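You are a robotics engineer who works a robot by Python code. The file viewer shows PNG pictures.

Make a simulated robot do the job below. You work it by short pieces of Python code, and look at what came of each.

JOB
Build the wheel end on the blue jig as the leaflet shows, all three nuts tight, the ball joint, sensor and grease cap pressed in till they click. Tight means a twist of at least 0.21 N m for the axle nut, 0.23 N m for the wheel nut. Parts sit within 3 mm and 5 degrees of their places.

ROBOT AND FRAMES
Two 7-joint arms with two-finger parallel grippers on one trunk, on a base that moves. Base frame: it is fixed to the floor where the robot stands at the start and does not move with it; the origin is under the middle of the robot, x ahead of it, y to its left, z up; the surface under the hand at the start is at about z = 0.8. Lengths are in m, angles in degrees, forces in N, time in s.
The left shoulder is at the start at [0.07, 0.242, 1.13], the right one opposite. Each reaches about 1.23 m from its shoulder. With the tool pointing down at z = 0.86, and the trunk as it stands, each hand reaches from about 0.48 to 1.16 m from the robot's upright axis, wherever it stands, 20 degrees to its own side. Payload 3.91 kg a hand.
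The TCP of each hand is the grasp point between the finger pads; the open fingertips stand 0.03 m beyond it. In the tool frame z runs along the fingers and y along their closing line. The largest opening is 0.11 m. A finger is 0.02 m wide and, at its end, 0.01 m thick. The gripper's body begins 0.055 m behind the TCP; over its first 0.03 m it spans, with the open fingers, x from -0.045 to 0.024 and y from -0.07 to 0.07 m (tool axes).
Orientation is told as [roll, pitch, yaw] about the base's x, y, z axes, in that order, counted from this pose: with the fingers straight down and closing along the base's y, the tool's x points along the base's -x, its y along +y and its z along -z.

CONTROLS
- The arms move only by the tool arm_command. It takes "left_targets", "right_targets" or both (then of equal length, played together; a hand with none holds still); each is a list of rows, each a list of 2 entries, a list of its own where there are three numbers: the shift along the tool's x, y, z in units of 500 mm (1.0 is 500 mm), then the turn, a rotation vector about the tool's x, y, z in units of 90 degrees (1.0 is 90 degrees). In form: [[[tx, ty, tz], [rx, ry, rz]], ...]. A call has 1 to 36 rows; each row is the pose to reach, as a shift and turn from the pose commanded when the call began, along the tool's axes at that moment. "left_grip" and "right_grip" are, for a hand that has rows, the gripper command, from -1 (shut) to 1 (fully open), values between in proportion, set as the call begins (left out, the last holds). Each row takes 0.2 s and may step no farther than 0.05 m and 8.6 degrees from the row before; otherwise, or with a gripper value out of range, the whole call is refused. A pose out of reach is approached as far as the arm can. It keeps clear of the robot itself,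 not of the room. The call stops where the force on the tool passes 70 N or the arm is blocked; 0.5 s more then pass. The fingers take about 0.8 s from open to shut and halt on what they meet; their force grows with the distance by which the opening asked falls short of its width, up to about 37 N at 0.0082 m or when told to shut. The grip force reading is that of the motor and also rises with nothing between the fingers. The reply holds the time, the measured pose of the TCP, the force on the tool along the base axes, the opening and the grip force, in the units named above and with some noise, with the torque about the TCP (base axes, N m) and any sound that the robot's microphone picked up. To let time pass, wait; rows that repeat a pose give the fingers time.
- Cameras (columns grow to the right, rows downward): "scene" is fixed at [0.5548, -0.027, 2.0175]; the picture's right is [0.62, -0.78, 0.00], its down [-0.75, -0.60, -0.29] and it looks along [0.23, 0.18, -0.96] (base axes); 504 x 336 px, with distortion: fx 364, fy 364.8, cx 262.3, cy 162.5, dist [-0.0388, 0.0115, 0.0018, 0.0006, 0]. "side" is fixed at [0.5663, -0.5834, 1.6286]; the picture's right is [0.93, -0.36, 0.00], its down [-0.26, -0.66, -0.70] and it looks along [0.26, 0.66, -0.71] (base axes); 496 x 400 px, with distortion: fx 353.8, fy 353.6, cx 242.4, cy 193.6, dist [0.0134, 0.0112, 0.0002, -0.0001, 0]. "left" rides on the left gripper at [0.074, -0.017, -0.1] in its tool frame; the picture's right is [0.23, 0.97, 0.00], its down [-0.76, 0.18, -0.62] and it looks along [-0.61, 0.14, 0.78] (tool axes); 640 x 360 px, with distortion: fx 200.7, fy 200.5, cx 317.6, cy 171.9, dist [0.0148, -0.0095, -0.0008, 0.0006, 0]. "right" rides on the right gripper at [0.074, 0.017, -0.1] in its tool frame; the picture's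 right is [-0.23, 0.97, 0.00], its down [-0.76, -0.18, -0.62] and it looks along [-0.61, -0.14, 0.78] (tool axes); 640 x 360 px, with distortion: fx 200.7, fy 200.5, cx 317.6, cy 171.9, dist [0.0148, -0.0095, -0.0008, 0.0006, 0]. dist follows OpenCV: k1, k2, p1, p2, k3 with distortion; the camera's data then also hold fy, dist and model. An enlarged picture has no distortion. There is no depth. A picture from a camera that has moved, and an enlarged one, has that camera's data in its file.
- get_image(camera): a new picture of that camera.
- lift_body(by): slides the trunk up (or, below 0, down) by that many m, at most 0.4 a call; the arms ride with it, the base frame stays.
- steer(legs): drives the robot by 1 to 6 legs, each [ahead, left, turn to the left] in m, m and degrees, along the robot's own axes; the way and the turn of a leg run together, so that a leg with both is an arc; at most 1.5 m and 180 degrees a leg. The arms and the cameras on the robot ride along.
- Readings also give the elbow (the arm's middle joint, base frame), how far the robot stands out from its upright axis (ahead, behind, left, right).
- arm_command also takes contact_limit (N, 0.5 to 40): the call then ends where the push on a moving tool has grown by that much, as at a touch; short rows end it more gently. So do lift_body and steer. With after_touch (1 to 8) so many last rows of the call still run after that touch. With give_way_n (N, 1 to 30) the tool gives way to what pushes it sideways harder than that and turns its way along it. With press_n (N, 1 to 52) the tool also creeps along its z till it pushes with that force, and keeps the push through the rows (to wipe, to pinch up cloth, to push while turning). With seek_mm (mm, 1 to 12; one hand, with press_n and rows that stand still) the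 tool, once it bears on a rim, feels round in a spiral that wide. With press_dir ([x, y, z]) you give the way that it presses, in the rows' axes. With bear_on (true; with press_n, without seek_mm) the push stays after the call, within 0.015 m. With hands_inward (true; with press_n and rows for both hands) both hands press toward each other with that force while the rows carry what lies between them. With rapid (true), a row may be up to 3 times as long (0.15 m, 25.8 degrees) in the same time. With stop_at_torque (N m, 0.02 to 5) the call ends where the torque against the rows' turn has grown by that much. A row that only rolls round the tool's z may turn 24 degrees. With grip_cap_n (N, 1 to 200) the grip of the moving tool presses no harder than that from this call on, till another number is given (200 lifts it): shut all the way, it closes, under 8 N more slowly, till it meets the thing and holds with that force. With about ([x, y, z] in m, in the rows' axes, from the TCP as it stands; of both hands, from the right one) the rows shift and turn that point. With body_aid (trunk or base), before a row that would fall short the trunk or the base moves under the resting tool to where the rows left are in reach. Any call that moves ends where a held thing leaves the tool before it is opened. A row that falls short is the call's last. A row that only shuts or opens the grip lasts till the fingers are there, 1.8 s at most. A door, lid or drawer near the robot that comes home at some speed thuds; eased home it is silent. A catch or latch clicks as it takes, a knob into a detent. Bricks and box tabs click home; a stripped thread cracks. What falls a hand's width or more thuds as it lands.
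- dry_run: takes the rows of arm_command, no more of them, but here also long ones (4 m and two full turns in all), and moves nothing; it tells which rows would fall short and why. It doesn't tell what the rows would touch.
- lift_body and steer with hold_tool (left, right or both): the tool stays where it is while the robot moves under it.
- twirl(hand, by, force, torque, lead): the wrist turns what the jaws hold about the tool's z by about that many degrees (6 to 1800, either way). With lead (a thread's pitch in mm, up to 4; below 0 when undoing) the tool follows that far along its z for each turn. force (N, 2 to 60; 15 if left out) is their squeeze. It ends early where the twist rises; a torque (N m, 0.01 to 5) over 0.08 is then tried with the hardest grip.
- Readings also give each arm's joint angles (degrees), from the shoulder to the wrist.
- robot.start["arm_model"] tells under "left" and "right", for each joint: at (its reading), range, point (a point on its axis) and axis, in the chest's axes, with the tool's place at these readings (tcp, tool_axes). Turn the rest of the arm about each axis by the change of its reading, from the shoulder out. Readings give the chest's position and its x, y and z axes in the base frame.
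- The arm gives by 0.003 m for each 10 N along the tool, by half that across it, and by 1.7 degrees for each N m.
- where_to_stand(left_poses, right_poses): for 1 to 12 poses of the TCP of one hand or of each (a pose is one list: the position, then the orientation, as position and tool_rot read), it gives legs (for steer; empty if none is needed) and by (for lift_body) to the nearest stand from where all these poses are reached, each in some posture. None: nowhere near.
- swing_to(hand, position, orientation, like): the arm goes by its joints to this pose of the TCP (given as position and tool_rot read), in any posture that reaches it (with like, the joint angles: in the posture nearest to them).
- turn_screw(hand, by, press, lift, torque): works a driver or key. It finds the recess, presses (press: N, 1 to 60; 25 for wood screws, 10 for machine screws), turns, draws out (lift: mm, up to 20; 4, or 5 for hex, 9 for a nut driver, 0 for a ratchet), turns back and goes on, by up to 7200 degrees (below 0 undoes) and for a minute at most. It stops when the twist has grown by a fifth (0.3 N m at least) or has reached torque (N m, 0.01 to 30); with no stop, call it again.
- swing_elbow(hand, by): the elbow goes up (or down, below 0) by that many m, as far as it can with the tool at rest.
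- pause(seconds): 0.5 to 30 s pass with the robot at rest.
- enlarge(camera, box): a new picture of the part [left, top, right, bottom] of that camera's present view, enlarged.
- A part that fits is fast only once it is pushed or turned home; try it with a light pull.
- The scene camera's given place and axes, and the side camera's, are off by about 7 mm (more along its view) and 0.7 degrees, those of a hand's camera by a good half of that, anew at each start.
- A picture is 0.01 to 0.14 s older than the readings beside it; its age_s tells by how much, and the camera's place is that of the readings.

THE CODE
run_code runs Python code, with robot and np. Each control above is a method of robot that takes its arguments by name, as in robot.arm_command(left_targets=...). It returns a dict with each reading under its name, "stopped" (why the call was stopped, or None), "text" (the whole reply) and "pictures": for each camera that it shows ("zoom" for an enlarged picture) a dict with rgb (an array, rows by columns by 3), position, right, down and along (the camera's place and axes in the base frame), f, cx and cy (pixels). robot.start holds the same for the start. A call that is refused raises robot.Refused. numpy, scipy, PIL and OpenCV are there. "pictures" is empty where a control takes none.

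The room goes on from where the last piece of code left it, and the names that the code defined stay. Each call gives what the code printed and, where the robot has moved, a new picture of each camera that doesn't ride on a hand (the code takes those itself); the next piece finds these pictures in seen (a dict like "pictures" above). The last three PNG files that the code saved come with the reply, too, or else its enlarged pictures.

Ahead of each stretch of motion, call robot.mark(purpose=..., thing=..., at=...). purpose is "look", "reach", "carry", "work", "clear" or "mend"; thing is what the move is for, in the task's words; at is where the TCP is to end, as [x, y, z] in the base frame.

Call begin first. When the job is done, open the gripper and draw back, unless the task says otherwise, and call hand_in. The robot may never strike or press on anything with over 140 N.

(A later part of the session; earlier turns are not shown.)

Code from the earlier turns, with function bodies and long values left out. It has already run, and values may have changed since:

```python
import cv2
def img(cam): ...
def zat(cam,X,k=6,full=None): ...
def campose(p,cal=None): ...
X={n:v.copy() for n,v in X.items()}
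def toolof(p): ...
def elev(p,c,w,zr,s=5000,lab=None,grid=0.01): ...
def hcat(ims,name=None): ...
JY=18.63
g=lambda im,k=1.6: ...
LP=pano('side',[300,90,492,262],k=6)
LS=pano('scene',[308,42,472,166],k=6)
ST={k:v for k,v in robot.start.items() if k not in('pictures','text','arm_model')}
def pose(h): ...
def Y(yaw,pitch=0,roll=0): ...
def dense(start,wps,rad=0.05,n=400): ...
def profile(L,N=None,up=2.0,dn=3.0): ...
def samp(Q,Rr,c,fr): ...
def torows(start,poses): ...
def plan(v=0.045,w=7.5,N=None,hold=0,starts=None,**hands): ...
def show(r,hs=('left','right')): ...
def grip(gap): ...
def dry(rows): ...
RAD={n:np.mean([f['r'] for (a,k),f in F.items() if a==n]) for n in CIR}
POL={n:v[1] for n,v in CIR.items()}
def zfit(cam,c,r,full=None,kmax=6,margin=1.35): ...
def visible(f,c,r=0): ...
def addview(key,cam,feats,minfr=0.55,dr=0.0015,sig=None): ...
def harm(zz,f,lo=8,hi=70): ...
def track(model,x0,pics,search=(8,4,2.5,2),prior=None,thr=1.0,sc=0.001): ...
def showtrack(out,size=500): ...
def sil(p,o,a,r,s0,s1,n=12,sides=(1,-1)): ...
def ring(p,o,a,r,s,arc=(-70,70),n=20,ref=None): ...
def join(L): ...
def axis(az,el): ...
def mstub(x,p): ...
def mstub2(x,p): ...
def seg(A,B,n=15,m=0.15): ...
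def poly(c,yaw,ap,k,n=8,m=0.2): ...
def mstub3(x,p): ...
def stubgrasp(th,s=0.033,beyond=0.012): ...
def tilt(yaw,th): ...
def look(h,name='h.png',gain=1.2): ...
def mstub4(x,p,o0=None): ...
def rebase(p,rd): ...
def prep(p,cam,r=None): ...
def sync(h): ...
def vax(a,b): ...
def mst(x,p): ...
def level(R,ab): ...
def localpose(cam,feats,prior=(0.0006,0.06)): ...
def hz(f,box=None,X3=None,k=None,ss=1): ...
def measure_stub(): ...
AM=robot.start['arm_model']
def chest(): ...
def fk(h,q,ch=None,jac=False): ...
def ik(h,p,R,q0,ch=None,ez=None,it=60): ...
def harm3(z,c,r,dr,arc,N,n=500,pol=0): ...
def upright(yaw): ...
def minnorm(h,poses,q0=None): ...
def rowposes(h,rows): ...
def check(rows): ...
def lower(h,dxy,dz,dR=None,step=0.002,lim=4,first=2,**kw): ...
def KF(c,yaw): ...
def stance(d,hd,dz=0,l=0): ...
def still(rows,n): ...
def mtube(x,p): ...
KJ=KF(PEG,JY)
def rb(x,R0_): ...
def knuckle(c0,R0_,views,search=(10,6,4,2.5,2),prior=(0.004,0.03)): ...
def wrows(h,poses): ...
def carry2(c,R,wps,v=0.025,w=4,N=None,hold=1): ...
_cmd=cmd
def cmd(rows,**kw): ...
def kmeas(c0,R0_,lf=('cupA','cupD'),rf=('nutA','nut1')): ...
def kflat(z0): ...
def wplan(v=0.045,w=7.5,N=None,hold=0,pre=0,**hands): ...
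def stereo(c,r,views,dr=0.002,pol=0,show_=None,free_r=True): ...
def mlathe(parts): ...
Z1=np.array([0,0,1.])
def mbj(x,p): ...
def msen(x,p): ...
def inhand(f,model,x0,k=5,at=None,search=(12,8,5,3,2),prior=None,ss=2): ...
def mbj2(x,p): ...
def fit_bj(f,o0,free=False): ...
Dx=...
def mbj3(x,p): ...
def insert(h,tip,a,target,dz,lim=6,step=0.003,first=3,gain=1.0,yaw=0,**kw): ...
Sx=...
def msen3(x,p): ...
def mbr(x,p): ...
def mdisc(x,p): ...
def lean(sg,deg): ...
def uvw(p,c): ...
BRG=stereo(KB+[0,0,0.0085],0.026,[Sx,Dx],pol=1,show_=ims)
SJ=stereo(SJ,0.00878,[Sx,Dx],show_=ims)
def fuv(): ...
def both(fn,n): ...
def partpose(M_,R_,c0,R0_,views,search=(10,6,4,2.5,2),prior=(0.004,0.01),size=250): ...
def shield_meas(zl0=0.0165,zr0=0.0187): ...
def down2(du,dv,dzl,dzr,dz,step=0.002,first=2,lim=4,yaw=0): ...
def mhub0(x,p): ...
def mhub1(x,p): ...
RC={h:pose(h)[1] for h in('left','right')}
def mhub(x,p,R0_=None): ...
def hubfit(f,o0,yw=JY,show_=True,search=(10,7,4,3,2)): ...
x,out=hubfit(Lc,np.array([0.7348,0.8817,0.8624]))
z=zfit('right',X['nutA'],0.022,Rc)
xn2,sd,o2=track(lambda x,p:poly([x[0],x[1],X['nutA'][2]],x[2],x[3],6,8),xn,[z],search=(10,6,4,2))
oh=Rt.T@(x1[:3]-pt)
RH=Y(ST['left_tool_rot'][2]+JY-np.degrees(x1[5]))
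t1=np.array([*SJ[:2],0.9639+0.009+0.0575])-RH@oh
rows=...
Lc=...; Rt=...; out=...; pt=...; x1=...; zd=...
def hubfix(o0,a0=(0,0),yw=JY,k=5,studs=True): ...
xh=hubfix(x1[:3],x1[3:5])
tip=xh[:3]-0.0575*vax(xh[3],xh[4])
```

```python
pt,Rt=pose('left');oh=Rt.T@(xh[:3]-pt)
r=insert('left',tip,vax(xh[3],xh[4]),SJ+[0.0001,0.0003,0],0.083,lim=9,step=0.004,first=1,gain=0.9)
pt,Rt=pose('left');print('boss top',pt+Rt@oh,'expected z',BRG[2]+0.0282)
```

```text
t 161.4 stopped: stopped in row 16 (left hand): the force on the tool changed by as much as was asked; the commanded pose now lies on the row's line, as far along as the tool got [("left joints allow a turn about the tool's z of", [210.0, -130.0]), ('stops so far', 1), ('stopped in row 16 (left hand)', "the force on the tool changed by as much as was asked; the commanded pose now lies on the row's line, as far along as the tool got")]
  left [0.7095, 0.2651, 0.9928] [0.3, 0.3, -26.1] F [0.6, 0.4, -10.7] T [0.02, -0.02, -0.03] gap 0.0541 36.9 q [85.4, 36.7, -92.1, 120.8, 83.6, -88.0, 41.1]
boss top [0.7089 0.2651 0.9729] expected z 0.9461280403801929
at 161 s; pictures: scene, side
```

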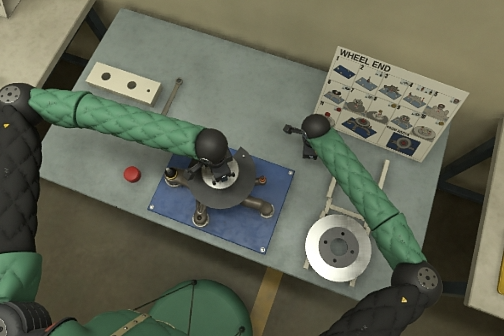

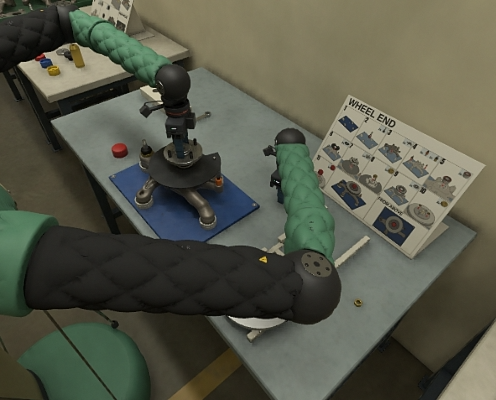

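```python
RC['left']=pose('left')[1]
xh=hubfix(pt+Rt@oh);tip=xh[:3]-0.0575*vax(xh[3],xh[4]);print('tip-brg',(tip-BRG)*1000)
if np.linalg.norm((tip-BRG)[:2])<0.003:
    r=insert('left',tip,vax(xh[3],xh[4]),BRG,0.032,lim=12,step=0.002,first=1,gain=1.0)
    pt,Rt=pose('left');print('boss top',pt+Rt@oh,'expected z',BRG[2]+0.0282)
```

```text
hub fixed [0.7096 0.2655 0.9727] [ 0.25  0.   18.79] [0.0576 0.0094] sd [0.07 0.17 0.34 2.78 4.05 2.   0.09 0.37]
tip-brg [-0.2359 -0.8654 -2.7681]
t 165.4 stopped: stopped in row 16 (left hand): the force on the tool changed by as much as was asked; the commanded pose now lies on the row's line, as far along as the tool got [("left joints allow a turn about the tool's z of", [210.0, -130.0]), ('stops so far', 1), ('stopped in row 16 (left hand)', "the force on the tool changed by as much as was asked; the commanded pose now lies on the row's line, as far along as the tool got")]
  left [0.7105, 0.2658, 0.9649] [0.0, 0.2, -26.0] F [-0.4, -0.2, -11.1] T [0.03, 0.01, -0.01] gap 0.0541 37.7 q [83.3, 36.8, -93.0, 120.3, 81.3, -86.7, 40.7]
boss top [0.7099 0.2657 0.945 ] expected z 0.9461280403801929
at 165 s; pictures: scene, side, f.png
```

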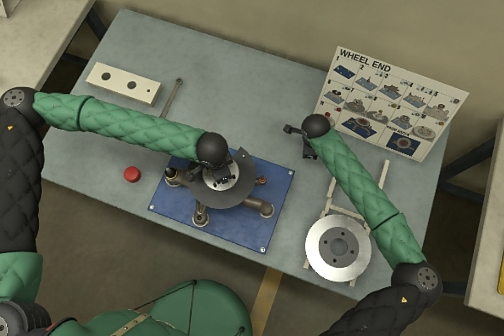

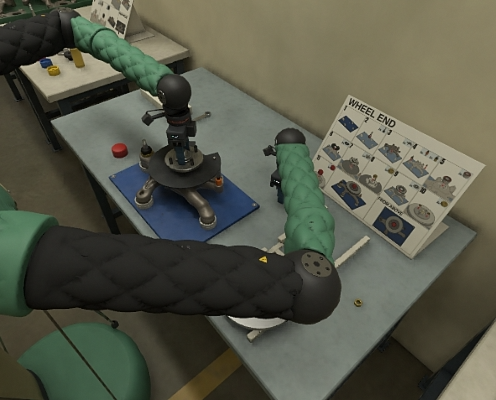

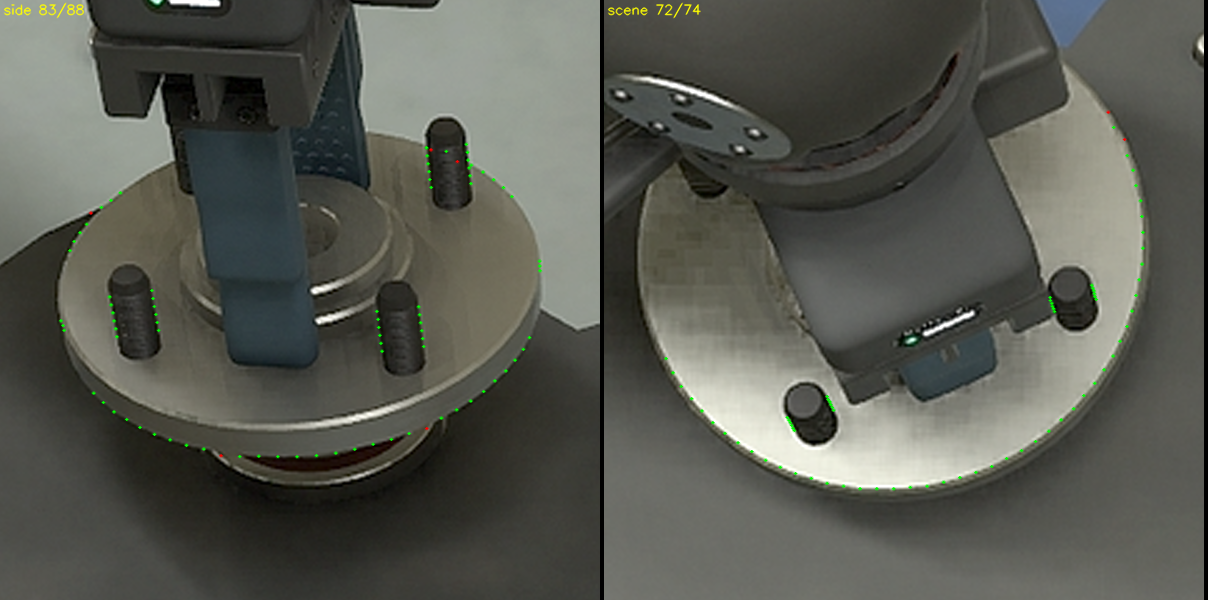

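```python
import inspect
Sx=img('scene');Dx=img('side')
print(X.keys());print({k:np.round(v,4) for k,v in X.items()})
print(type(LP),getattr(LP,'shape',None),type(LS))
import os;print(sorted(os.listdir('.'))[:200])
hcat([cv2.resize(Sx['rgb'],None,fx=1.6,fy=1.6,interpolation=cv2.INTER_CUBIC),cv2.resize(Dx['rgb'],None,fx=1.6,fy=1.6,interpolation=cv2.INTER_CUBIC)],'a.png')
fl=look('left','b.png');fr_=look('right','c.png')
print(ST)
```

```text
dict_keys(['b1', 'b2', 'b3', 'b4', 'bj', 'brg', 'cap', 'cupA', 'cupB', 'cupC', 'cupD', 'd1', 'd2', 'd3', 'd4', 'dc', 'hub', 'kbj', 'kbore', 'kp1', 'kp2', 'ksen', 'nut1', 'nut2', 'nutA', 'peg', 's1', 's2', 's3', 's4', 'sen', 'sh1', 'sh2', 'shc', 'stub', 'wr', 'stubJ', 'brgJ'])
{'b1': array([0.7504, 0.4935, 0.8132]), 'b2': array([0.8797, 0.1102, 0.8132]), 'b3': array([0.6154, 0.0213, 0.8132]), 'b4': array([0.4863, 0.404 , 0.8132]), 'bj': array([0.7693, 0.7776, 0.8916]), 'brg': array([ 0.8549, -0.3411,  0.832 ]), 'cap': array([0.5256, 0.5378, 0.8275]), 'cupA': array([0.6126, 0.4085, 0.8316]), 'cupB': array([0.8003, 0.249 , 0.8315]), 'cupC': array([0.7228, 0.0909, 0.8316]), 'cupD': array([0.5628, 0.2429, 0.8316]), 'd1': array([ 0.8181, -0.1513,  0.8365]), 'd2': array([ 0.7611, -0.1231,  0.8365]), 'd3': array([ 0.7898, -0.2084,  0.8365]), 'd4': array([ 0.7328, -0.18  ,  0.8365]), 'dc': array([ 0.7754, -0.1657,  0.8365]), 'hub': array([0.7342, 0.8817, 0.8616]), 'kbj': array([0.9055, 0.5478, 0.8441]), 'kbore': array([1.0425, 0.443 , 0.8849]), 'kp1': array([1.0396, 0.5245, 0.8937]), 'kp2': array([1.1343, 0.4564, 0.8937]), 'ksen': array([1.1461, 0.3609, 0.8706]), 'nut1': array([1.0394, 0.1657, 0.8064]), 'nut2': array([ 0.9952, -0.2842,  0.8064]), 'nutA': array([0.9829, 0.1133, 0.8146]), 'peg': array([0.7087, 0.2658, 0.8218]), 's1': array([0.7777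, 0.8968, 0.8695]), 's2': array([0.72  , 0.9247, 0.8695]), 's3': array([0.7492, 0.8395, 0.8695]), 's4': array([0.6917, 0.8682, 0.8695]), 'sen': array([0.7921, 0.7111, 0.8623]), 'sh1': array([ 1.036 , -0.0084,  0.8216]), 'sh2': array([ 1.1037, -0.1027,  0.8216]), 'shc': array([ 1.0125, -0.086 ,  0.8216]), 'stub': array([0.6456, 0.5496, 0.9516]), 'wr': array([0.9007, 0.6652, 0.8078]), 'stubJ': array([0.7093, 0.2655, 0.9639]), 'brgJ': array([0.7096, 0.2664, 0.9179])}
<class 'dict'> None <class 'dict'>
['.link', '.mark', '.new', '.shown', 'LP.png', 'PD0.png', 'PL0.png', 'PR0.png', 'PS0.png', 'e1.png', 'e2.png', 'f.png', 'h.png', 'k1.png', 'k2.png', 'k3.png', 'l1.png', 'l2.png', 'leaf.png', 'leaf1.png', 'leaf2.png', 'now.json', 'pics', 'printed.txt', 's1.png', 's2.png', 's3.png', 's4.png']
left cam pose [0.7105 0.2658 0.9649] [  0.0208   0.1283 -25.9239]
right cam pose [0.9842 0.1119 0.8304] [ -0.0789  -0.288  -57.9954]
{'stopped': "stopped in row 16 (left hand): the force on the tool changed by as much as was asked; the commanded pose now lies on the row's line, as far along as the tool got", 'clock': 165.4, 'left_position': [0.7105, 0.2658, 0.9649], 'left_tool_rot': [0.0, 0.2, -26.0], 'left_ft_force': [-0.4, -0.2, -11.1], 'left_ft_torque': [0.03, 0.01, -0.01], 'left_finger_gap': 0.0541, 'left_finger_force': 37.7, 'left_joint angles': [83.3, 36.8, -93.0, 120.3, 81.3, -86.7, 40.7], 'left_elbow': [0.4669, 0.7033, 1.1956], 'right_position': [0.9842, 0.1119, 0.8304], 'right_tool_rot': [-0.1, -0.3, -58.0], 'right_ft_force': [0.2, 0.0, 0.0], 'right_ft_torque': [0.04, 0.03, 0.0], 'right_finger_gap': 0.0293, 'right_finger_force': 37.5, 'right_joint angles': [71.5, 38.2, -86.7, 89.4, -105.3, 81.6, -53.0], 'right_elbow': [0.7635, -0.3398, 1.1135], 'trunk travel left (down, up)': [-0.697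, 0.243], 'robot x, y, heading': [0.1298, 0.0406, 17.1], 'stands out': [0.9, 0.27, 0.615, 0.634], 'chest position': [0.1403, 0.0426, 1.2508], 'chest axes': [[0.9554, 0.2951, -0.0112], [-0.2951, 0.9555, 0.0004], [0.0109, 0.0029, 0.9999]], "left joints allow a turn about the tool's z of": [210.0, -130.0], 'left_mean force': [0.27, -0.49, -11.81], 'right_mean force': [-0.24, -0.03, 1.24], 'stopped in row 8 (left hand)': 'the held thing left the tool; the commanded pose is now the measured one', 'stopped in row 5 (left hand)': "the force on the tool changed by as much as was asked; the commanded pose now lies on the row's line, as far along as the tool got", 'the left forearm leant on something, up to 126 N': '', 'stops so far': 1, 'stopped in row 25 (left hand)': 'the arm was blocked; the commanded pose is now the measured one', 'left hand out of reach, approached as far as the arm can': 'row 1', 'the left forearm leant on something, up to 5 N': '', 'the left forearm leant on something, up to 7 N': '', 'stopped in row 6 (left hand)': "the force on the tool changed by as much as was asked; the commanded pose now lies on the row's line, as far along as the tool got", "right joints allow a turn about the tool's z of": [230.0, -120.0], 'stopped in row 10 (left hand)': "the force on the tool changed by as much as was asked; the commanded pose now lies on the row's line, as far along as the tool got", 'stopped in row 15 (left hand)': "the force on the tool changed by as much as was asked; the commanded pose now lies on the row's line, as far along as the tool got", 'heard': 'snap', 'stopped in row 7 (left hand)': "the force on the tool changed by as much as was asked; the commanded pose now lies on the row's line, as far along as the tool got", 'stopped in row 12 (left hand)': "the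 force on the tool changed by as much as was asked; the commanded pose now lies on the row's line, as far along as the tool got", 'stopped in row 15 (right hand)': "the force on the tool changed by as much as was asked; the commanded pose now lies on the row's line, as far along as the tool got", 'stopped in row 4 (right hand)': "the force on the tool changed by as much as was asked; the commanded pose now lies on the row's line, as far along as the tool got", 'stopped in row 11 (left hand)': "the force on the tool changed by as much as was asked; the commanded pose now lies on the row's line, as far along as the tool got", 'stopped in row 16 (left hand)': "the force on the tool changed by as much as was asked; the commanded pose now lies on the row's line, as far along as the tool got"}
at 165 s; pictures: a.png, b.png, c.png
```

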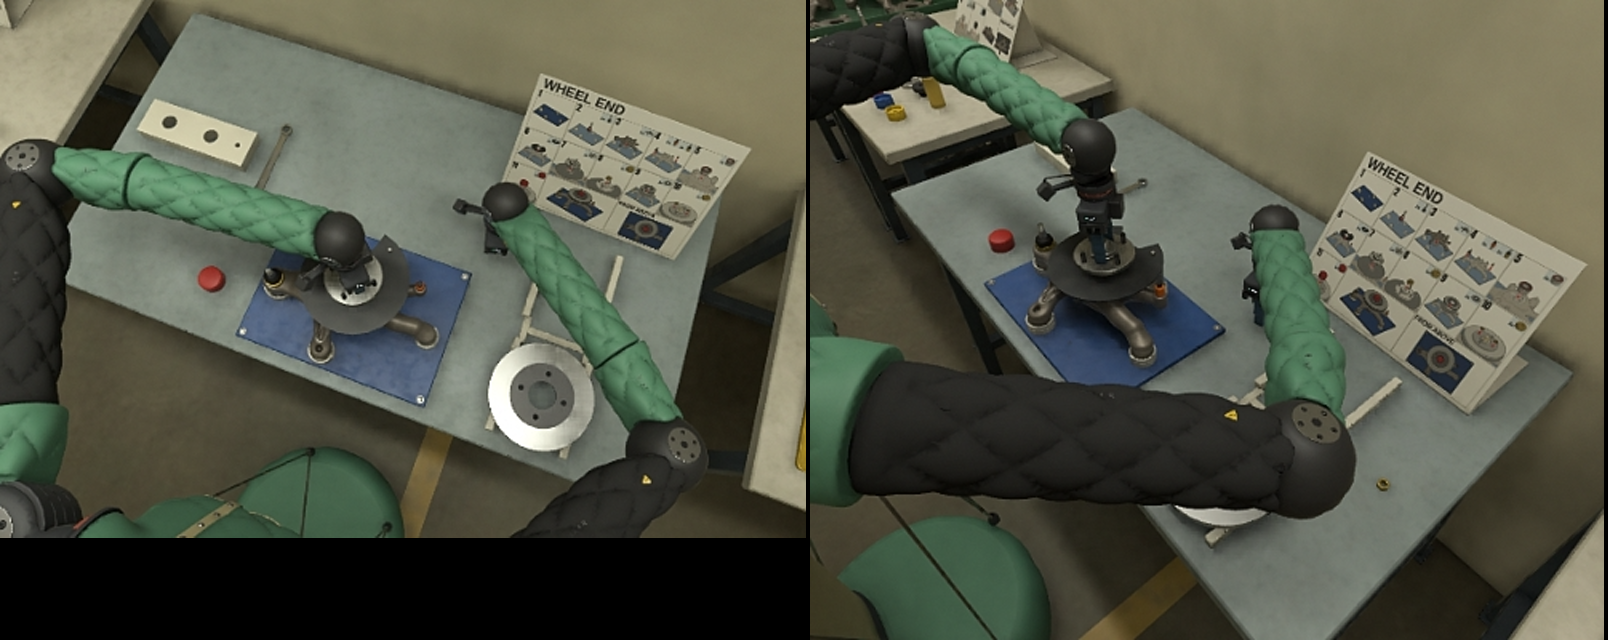

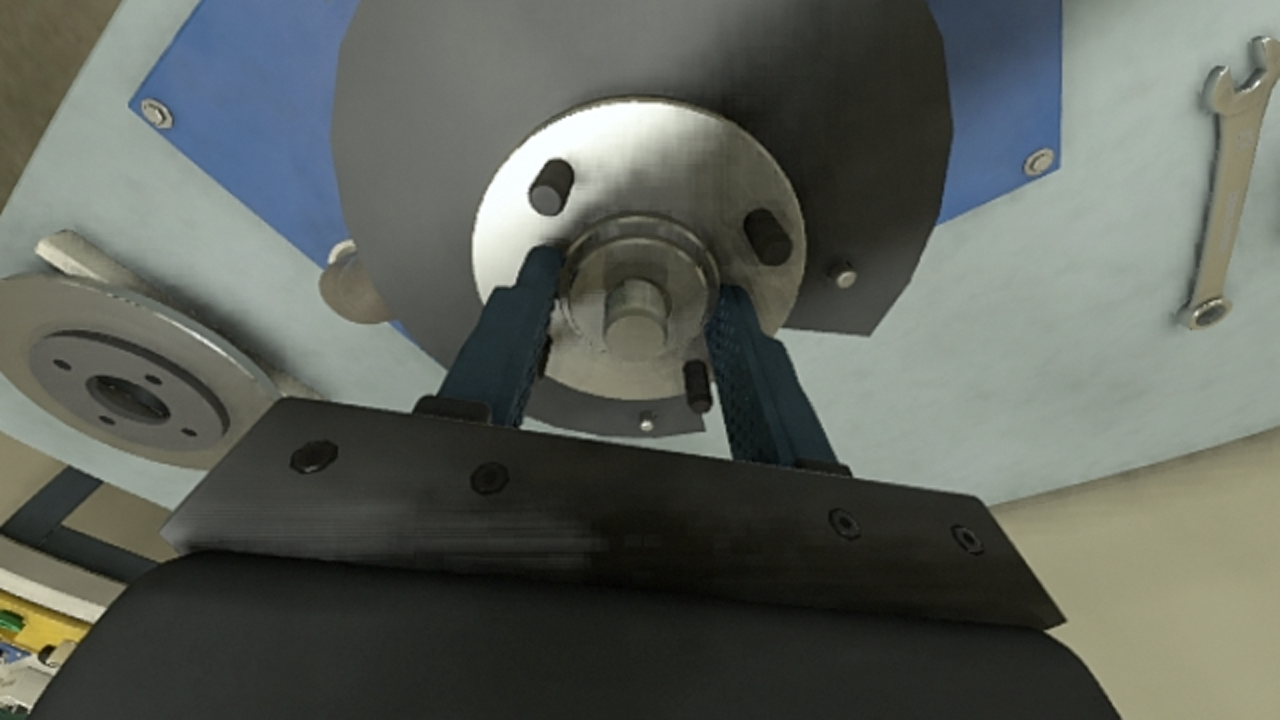

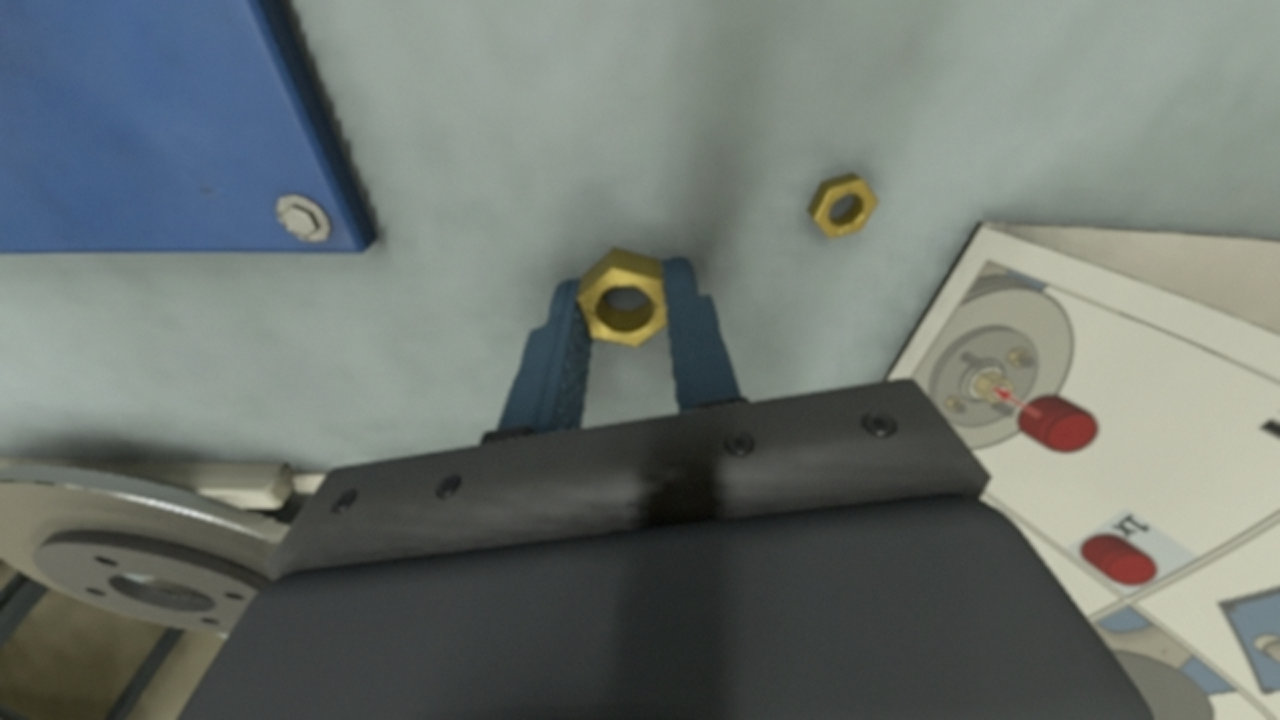

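View /workdir/runs/start0/leaf.png

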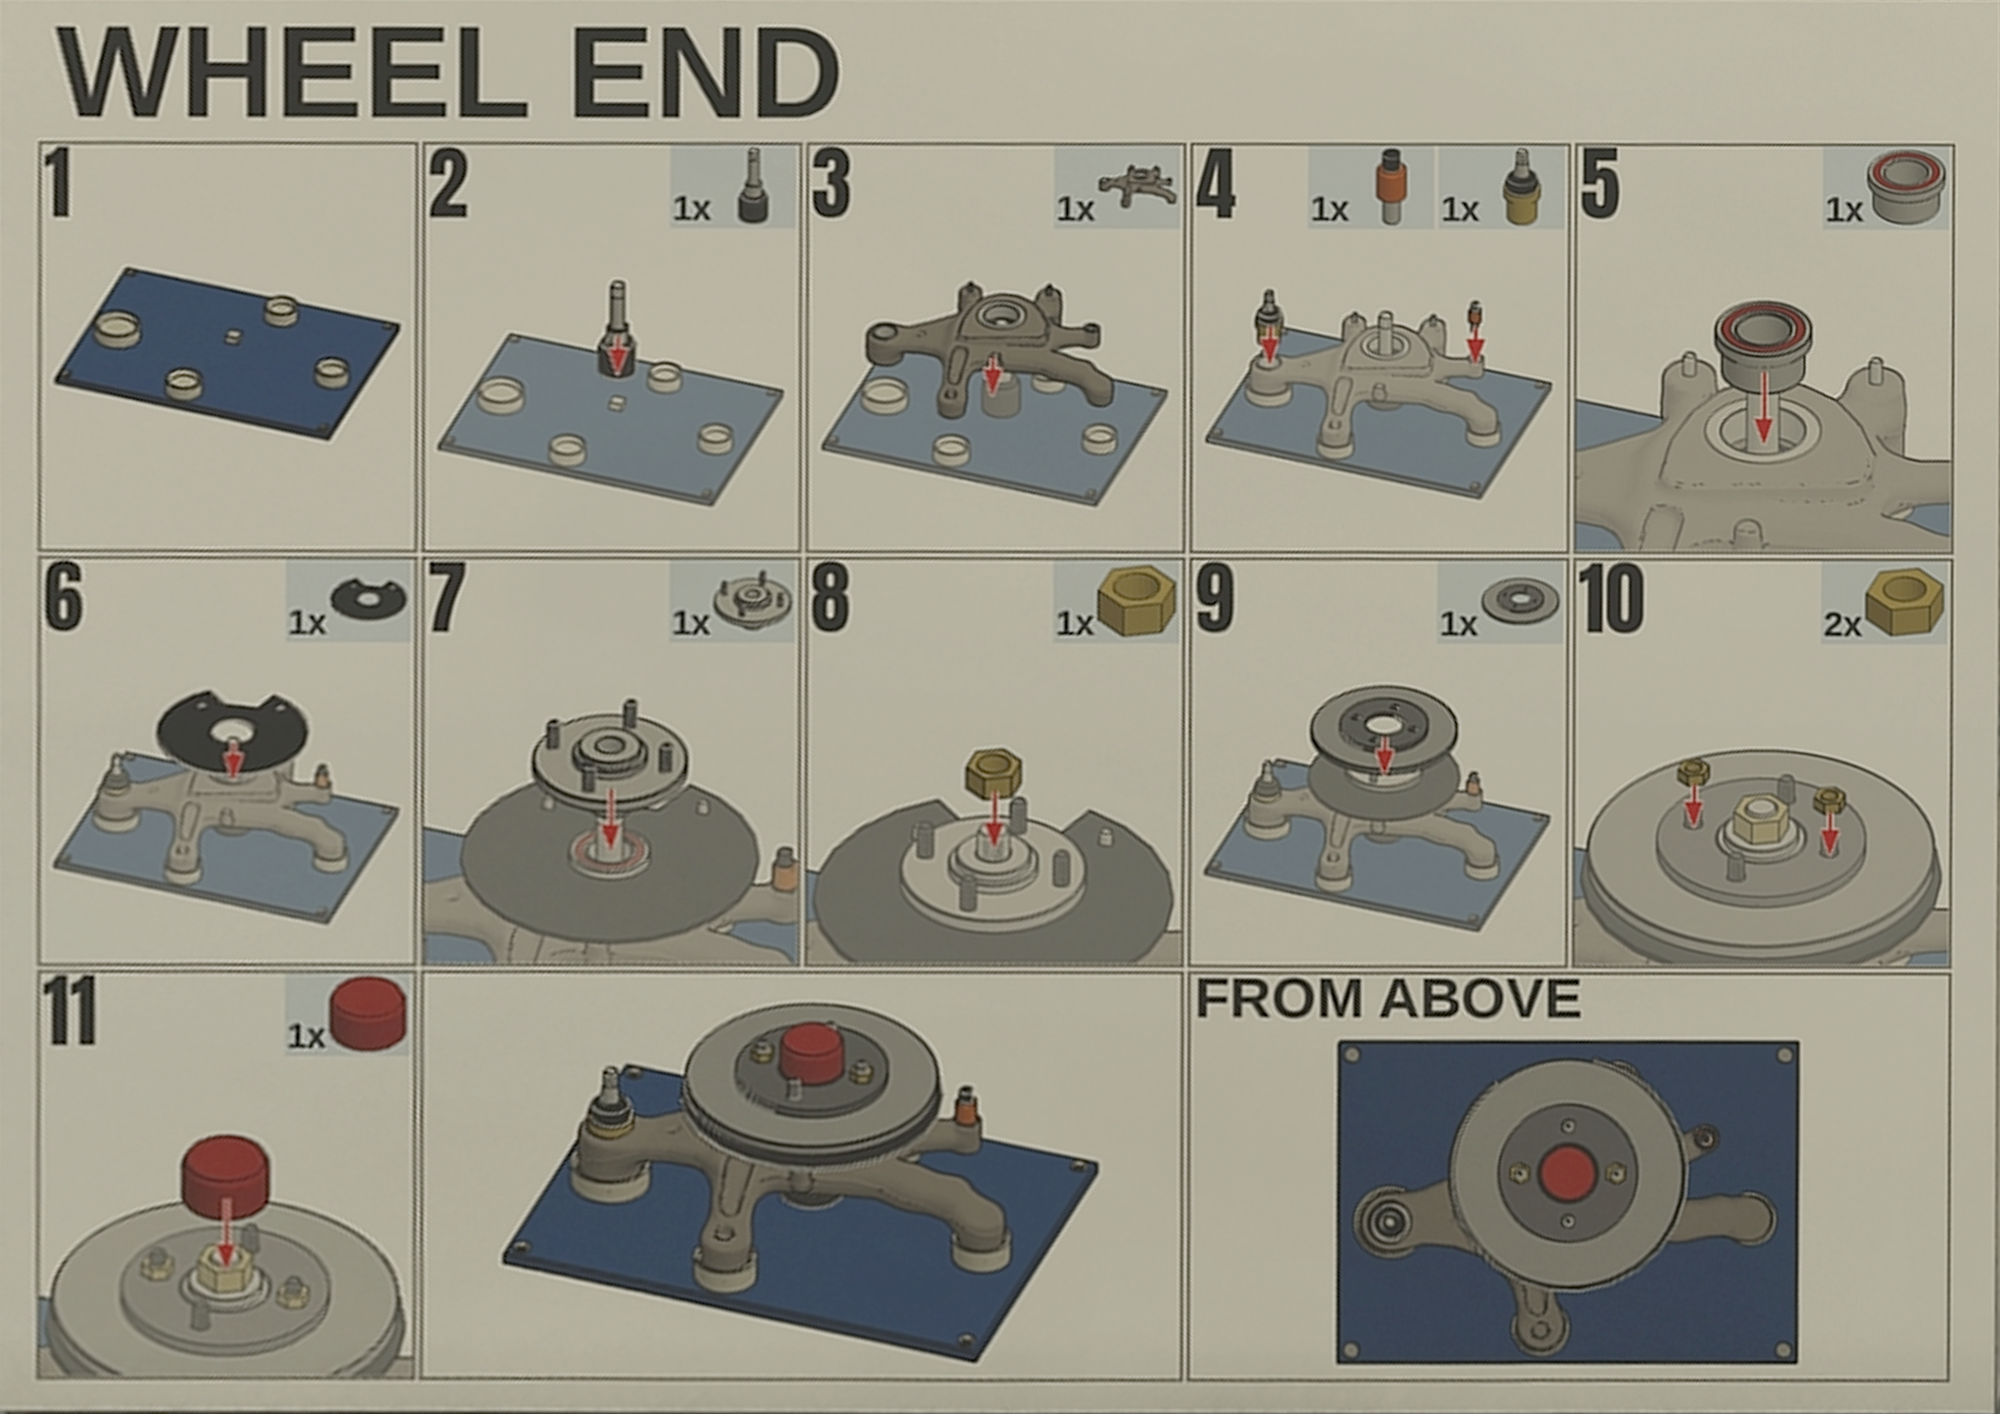

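View /workdir/runs/start0/LP.png

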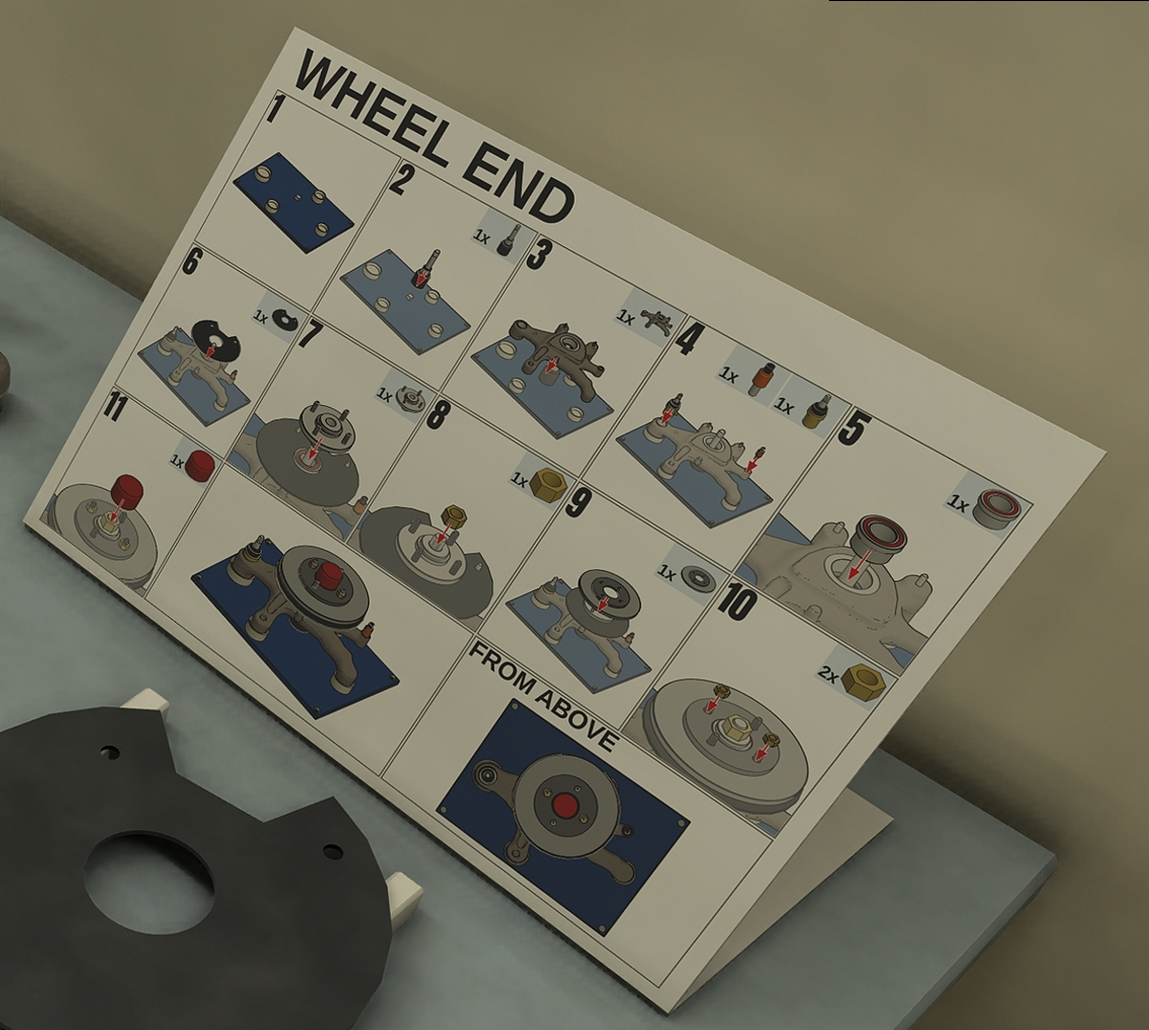

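```python
fR=localpose('right',['b2','nut1'])
z=hz(fR,[270,110,360,185],ss=2)
def mnut(x,p):
    return join([poly(x[:3],x[3],x[4],6,8,0.2),ring(p,x[:3],Z1,x[5],0,(-180,170),30)])
pt,Rt=pose('right')
x,sd,out=track(mnut,[pt[0],pt[1],0.8146,np.radians(-58+90),0.0146,0.0105],[z],search=(8,5,3,2),prior=np.array([.003,.003,.0002,.1,.001,.001]))
print(x[:3],np.degrees(x[3]),x[4:],sd*1000)
Rt2,pt2=toolof(fR);print('in hand',Rt2.T@(x[:3]-pt2))
hcat(showtrack(out,700)+[cv2.resize(g(z['rgb'],1.2),None,fx=1.5,fy=1.5)],'a.png')
print(X['nutA'],xn2 if 'xn2' in globals() else None)
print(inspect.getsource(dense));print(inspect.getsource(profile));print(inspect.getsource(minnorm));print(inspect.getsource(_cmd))
```

```text
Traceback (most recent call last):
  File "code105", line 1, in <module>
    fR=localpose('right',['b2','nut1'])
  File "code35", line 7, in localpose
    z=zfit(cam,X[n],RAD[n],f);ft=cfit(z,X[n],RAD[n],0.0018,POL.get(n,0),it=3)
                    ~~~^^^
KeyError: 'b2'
at 165 s; pictures: none, as the robot has not moved
```

```python
print(RAD,POL)
fR=img('right')
z=hz(fR,[270,110,360,185],ss=2)
def mnut(x,p):
    return join([poly(x[:3],x[3],x[4],6,8,0.2),ring(p,x[:3],Z1,x[5],0,(-180,170),30)])
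pt,Rt=pose('right')
x,sd,out=track(mnut,[pt[0],pt[1],0.8146,np.radians(-58+90),0.0146,0.0105],[z],search=(8,5,3,2),prior=np.array([.003,.003,.0002,.1,.001,.001]))
print(x[:3],np.degrees(x[3]),x[4:],sd*1000)
Rt2,pt2=toolof(fR);print('in hand',Rt2.T@(x[:3]-pt2))
hcat(showtrack(out,700)+[cv2.resize(g(z['rgb'],1.2),None,fx=1.5,fy=1.5)],'a.png')
print(X['nutA'],xn2 if 'xn2' in globals() else None)
```

```text
{'cupA': np.float64(0.03403340826648327), 'cupB': np.float64(0.024631315265189323), 'cupC': np.float64(0.025169140110690977), 'cupD': np.float64(0.027058727694631638), 'kbore': np.float64(0.03603192069487138), 'kbj': np.float64(0.016394590912507365), 'ksen': np.float64(0.005406223787613435), 'nutA': np.float64(0.010338729463457645), 'nut1': np.float64(0.00540087409105044), 'nut2': np.float64(0.005618371602300671), 'shc': np.float64(0.03106228734380999), 'sh1': np.float64(0.004694593430428526), 'sh2': np.float64(0.004704899649952899), 'dc': np.float64(0.028521068236427593), 'd1': np.float64(0.005655706187631611), 'd2': np.float64(0.005695923515837327), 'd3': np.float64(0.005680173155665851), 'd4': np.float64(0.005631866693529565), 'brg': np.float64(0.0260675791647488), 'stub': np.float64(0.008728417811331183), 'hub': np.float64(0.010668804694679518), 'sen': 0.0048, 'bj': 0.005, 'stubJ': 0.00878, 'cap': 0.0245, 'brgJ': 0.026} {'cupA': -1, 'cupB': -1, 'cupC': -1, 'cupD': -1, 'kbore': 0, 'kbj': 0, 'ksen': 0, 'nutA': 0, 'nut1': 0, 'nut2': 0, 'shc': 0, 'sh1': 0, 'sh2': 0, 'dc': 0, 'd1': 0, 'd2': 0, 'd3': 0, 'd4': 0, 'brg': 1, 'stub': 0, 'hub': 0, 'stubJ': 0, 'brgJ': 1}
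[0.9835 0.1128 0.8146] 31.906597557779794 [0.0144 0.0107] [0.0564 0.134  0.1999 9.0649 0.0397 0.07  ]
in hand [ 0.0012 -0.0001  0.0158]
[0.9829 0.1133 0.8146] [0.9831 0.1123 0.559  0.0145]
at 165 s; pictures: a.png
```

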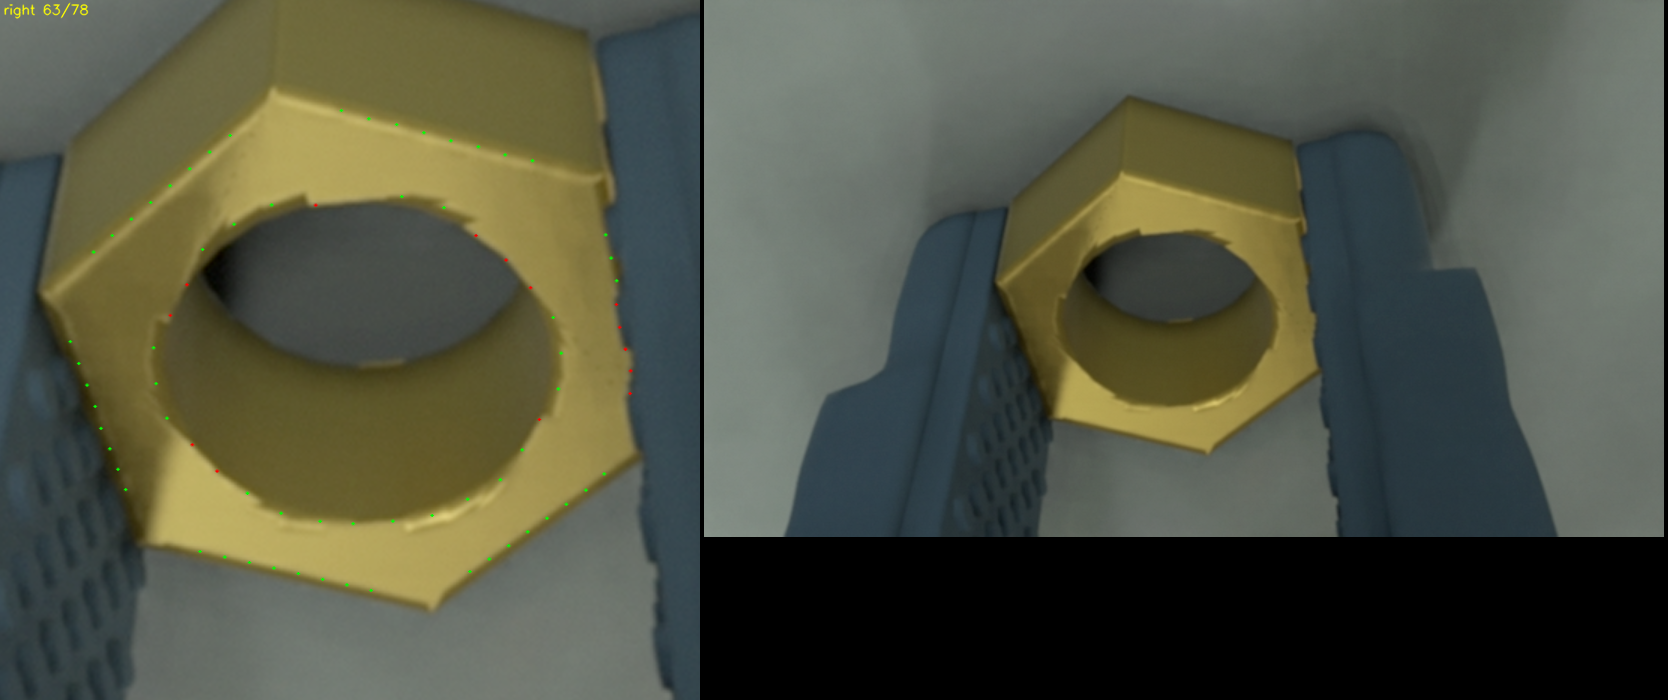

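```python
NH=Rt2.T@(x[:3]-pt2)
for h in('left','right'): RC[h]=pose(h)[1]
pl,Rl=pose('left');pr,Rr=pose('right')
RN1=Y(-50)
hov=np.array([SJ[0],SJ[1],1.005])-RN1@np.array([NH[0],NH[1],0])
rows=wplan(left=[(pl+[0,0,0.075],Rl,0.03),(KJ(-0.27,0.0,1.05),Y(-60))],right=[(pr+[0,0,0.05],Rr,0.03),(np.r_[pr[:2]*0.75+hov[:2]*0.25,1.03],None,0.08),(hov+[0,0,0.025],RN1,0.02),(hov,RN1)],pre=3,hold=1,v=0.042)
ok=check(rows)
PLs=rowposes('left',rows);PRs=rowposes('right',rows)
for a,b in zip(PLs,PRs): print(np.round(a[0],3),np.round(b[0],3),round(np.linalg.norm((a[0]-b[0])[:2]),3))
print(AM['right']['range'])
```

```text
left 18 rows; end q [ 88.  67. -89. 125.  89. -89. -19.] margin [ 82.  60.  54.  19.  75.  25. 132.] elbow end [0.22 0.82 1.25] min z 1.19
right 18 rows; end q [ 79.  26. -84. 115. -99.  95. -25.] margin [ 89.  49.  60.  29.  59.  19. 118.] elbow end [ 0.8  -0.23  1.16] min z 1.11
every row is in reach
[0.71  0.266 0.965] [0.984 0.112 0.83 ] 0.314
[0.71  0.266 0.965] [0.984 0.112 0.83 ] 0.314
[0.71  0.266 0.965] [0.984 0.112 0.83 ] 0.314
[0.71  0.266 0.972] [0.984 0.112 0.84 ] 0.314
[0.71  0.266 0.994] [0.983 0.113 0.87 ] 0.312
[0.71  0.268 1.023] [0.972 0.119 0.907] 0.301
[0.703 0.288 1.04 ] [0.956 0.128 0.942] 0.299
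[0.694 0.315 1.042] [0.939 0.137 0.977] 0.303
[0.684 0.343 1.043] [0.915 0.15  1.005] 0.301
[0.675 0.37  1.044] [0.885 0.167 1.024] 0.292
[0.665 0.398 1.045] [0.851 0.186 1.03 ] 0.281
[0.656 0.425 1.046] [0.816 0.206 1.03 ] 0.272
[0.646 0.453 1.047] [0.781 0.225 1.03 ] 0.265
[0.637 0.48  1.048] [0.747 0.244 1.03 ] 0.261
[0.629 0.503 1.049] [0.718 0.26  1.028] 0.259
[0.624 0.517 1.05 ] [0.71  0.265 1.012] 0.267
[0.623 0.522 1.05 ] [0.71  0.265 1.005] 0.272
[0.623 0.522 1.05 ] [0.71  0.265 1.005] 0.272
[[-66.0, 170.0], [-23.0, 147.0], [-147.0, 147.0], [2.0, 144.0], [-164.0, 164.0], [-115.0, 115.0], [-172.0, 172.0]]
at 165 s; pictures: scene, side
```

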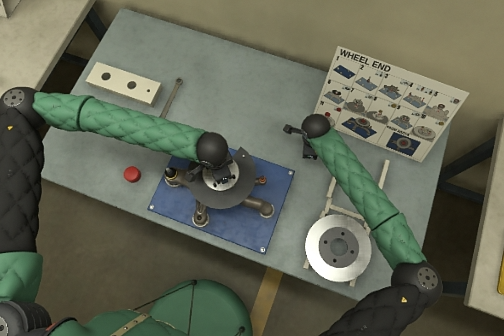

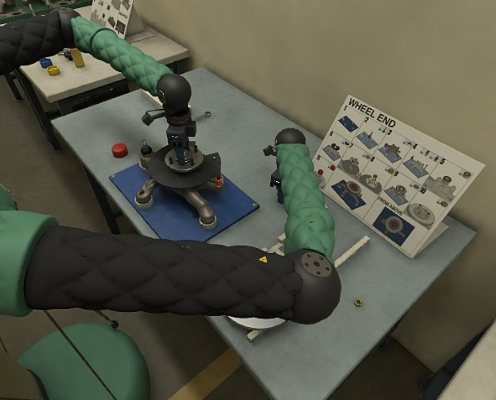

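```python
robot.mark(purpose='carry',thing='axle nut',at=[float(v) for v in hov])
r=cmd(rows,left_grip=grip(0.07))
Sx=img('scene');Dx=img('side')
fR=look('right','b.png')
xh=hubfix(np.array([0.7096,0.2662,0.945]))
```

```text
t 170.4 stopped: None [("left joints allow a turn about the tool's z of", [150.0, -190.0]), ("right joints allow a turn about the tool's z of", [200.0, -140.0]), ('stops so far', 1)]
  left [0.6217, 0.521, 1.0491] [0.5, -0.2, -59.8] F [-0.1, 0.5, 0.1] T [0.03, -0.01, 0.0] gap 0.0701 0.1 q [88.4, 66.5, -88.9, 126.4, 88.3, -89.7, -17.0]
  right [0.7082, 0.263, 1.0041] [0.2, -0.3, -50.1] F [-0.3, -0.7, 0.3] T [0.03, -0.01, 0.04] gap 0.0293 37.7 q [79.1, 27.1, -84.1, 116.3, -99.1, 95.0, -24.4]
right cam pose [0.7082 0.263  1.0041] [  0.2755  -0.3468 -50.1067]
hub fixed [0.7098 0.2665 0.9452] [ 0.08  0.1  18.7 ] [0.0577 0.0086] sd [0.07 0.2  0.37 2.58 4.97 2.13 0.08 0.42]
at 170 s; pictures: scene, side, b.png, f.png
```

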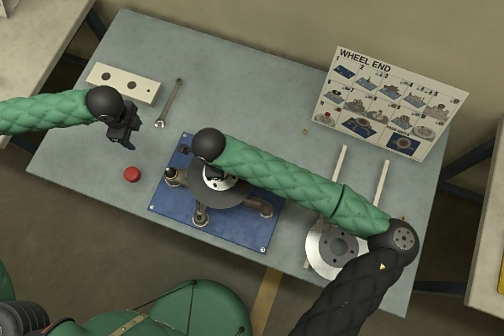

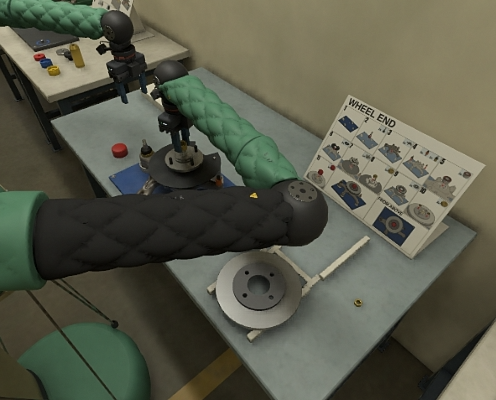

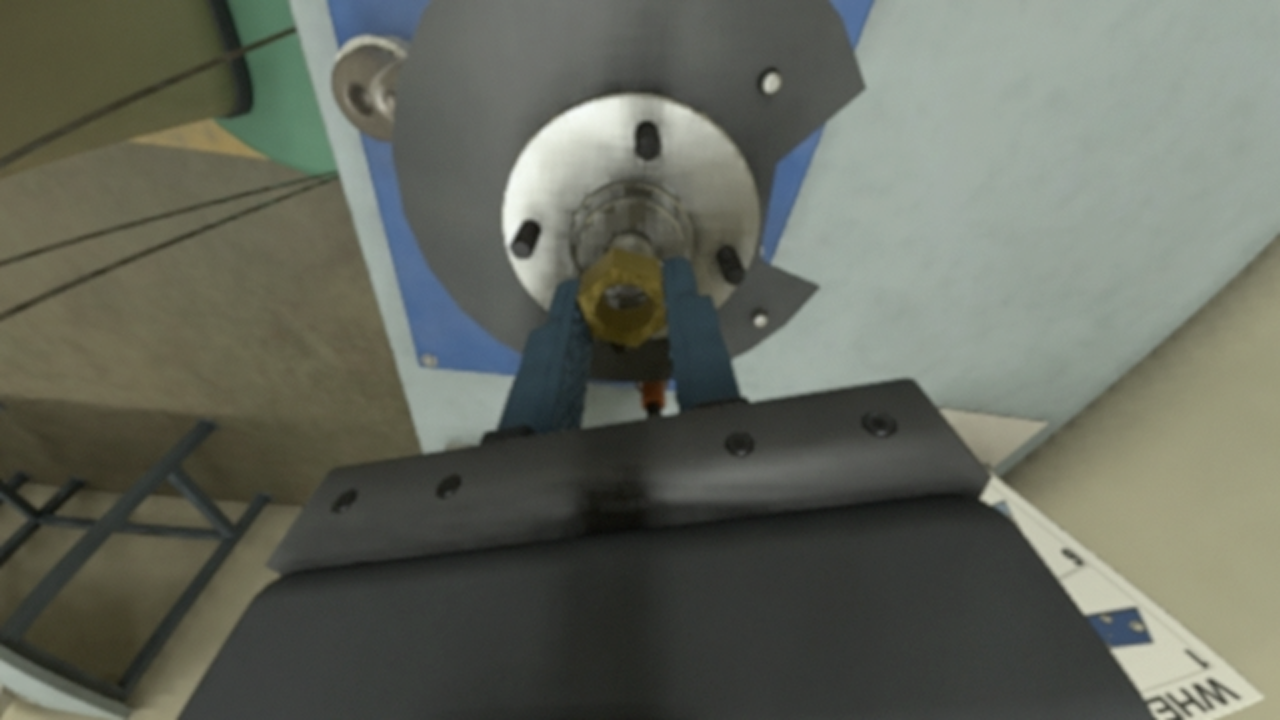

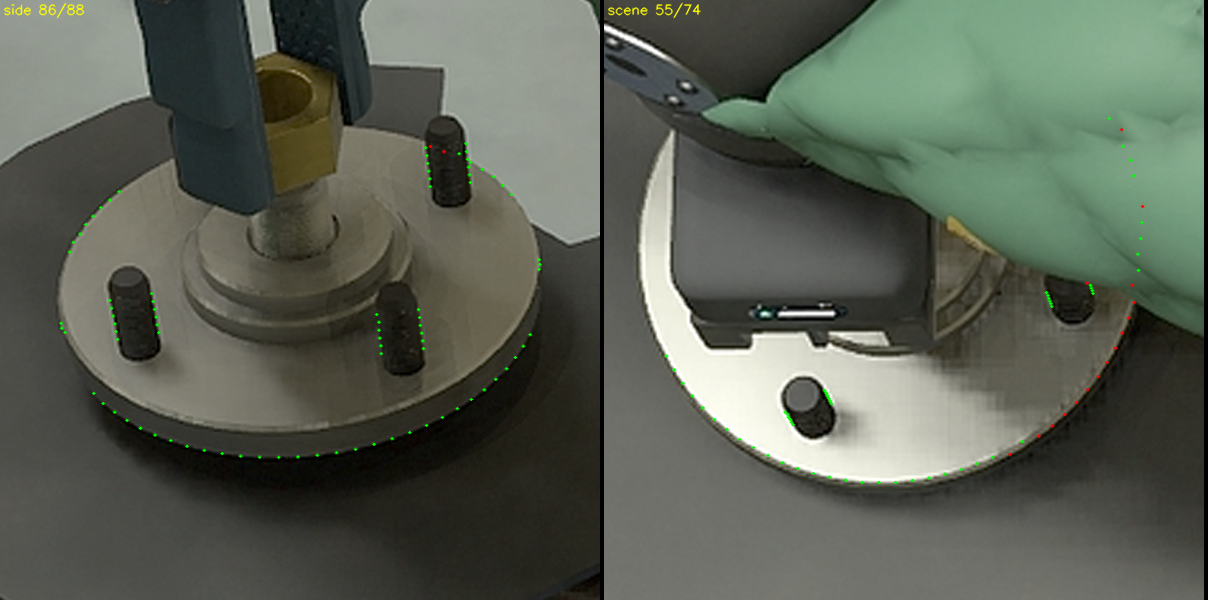

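```python
HUBJ=xh[:3].copy()
z=hz(fR,[235,35,395,185],ss=1.3)
def mh(x,p):
    o=x[:3];a=Z1;e1=np.array([np.cos(x[3]),np.sin(x[3]),0]);e2=np.cross(a,e1)
    L=[ring(p,o,a,0.0573,-0.0124,(-110,110),50),ring(p,o,a,0.0282,-0.0124,(-60,60),16),sil(p,o,a,0.010,0.001,0.005,4)]
    for k in (0,1,2): L.append(sil(p,o+0.045*(np.cos(k*np.pi/2)*e1+np.sin(k*np.pi/2)*e2),a,0.005,-0.008,0.004,6))
    return join(L)
x,sd,out=track(mh,[*HUBJ,np.radians(JY)],[z],search=(8,5,3,2),prior=np.array([.003,.003,.001,.03]))
print('hub in right cam',x[:3],np.degrees(x[3]),sd*1000)
Rt2,pt2=toolof(fR)
z2=hz(fR,[270,110,360,185],ss=2);nc=pt2+Rt2@NH
xn_,sd,out2=track(mnut,[*nc,np.radians(-50+90),0.0144,0.0107],[z2],search=(4,3,2),prior=np.array([.002,.002,.0002,.1,.0002,.0002]))
print('nut',xn_[:3],'in hand',Rt2.T@(xn_[:3]-pt2))
zd=zat('side',SJ+[0,0,0.005],6,Dx)
def mns(x,p):
    L=[sil(p,np.r_[x[:2],0],Z1,0.010,0.948,0.958,8),ring(p,x[2:5],Z1,0.0106,0,(-180,100),30)]
    return join(L)
xx,sd,out3=track(mns,[*SJ[:2],*nc],[zd],search=(4,3,2),prior=np.array([.001,.001,.001,.001,.0003]))
d=SJ-campose(zd)[1];d[2]=0;d/=np.linalg.norm(d);e=np.array([d[1],-d[0]]);print('side lateral nut-stub',(xx[2:4]-xx[:2])@e*1000,'e',e,xx, 'hand cam lateral',(xn_[:2]-x[:2])@e*1000)
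hcat(showtrack(out,600)+showtrack(out2,500)+showtrack(out3,500),'a.png');xhub=x
```

```text
hub in right cam [0.7092 0.2653 0.9462] 18.702989133744527 [0.0447 0.0591 0.2345 1.999 ]
nut [0.7079 0.2634 0.9883] in hand [ 0.0006 -0.      0.0158]
side lateral nut-stub -0.9914309950092329 e [ 0.9868 -0.1619] [0.7092 0.2655 0.7079 0.2641 0.9883] hand cam lateral -0.9675297907192132
at 170 s; pictures: a.png
```

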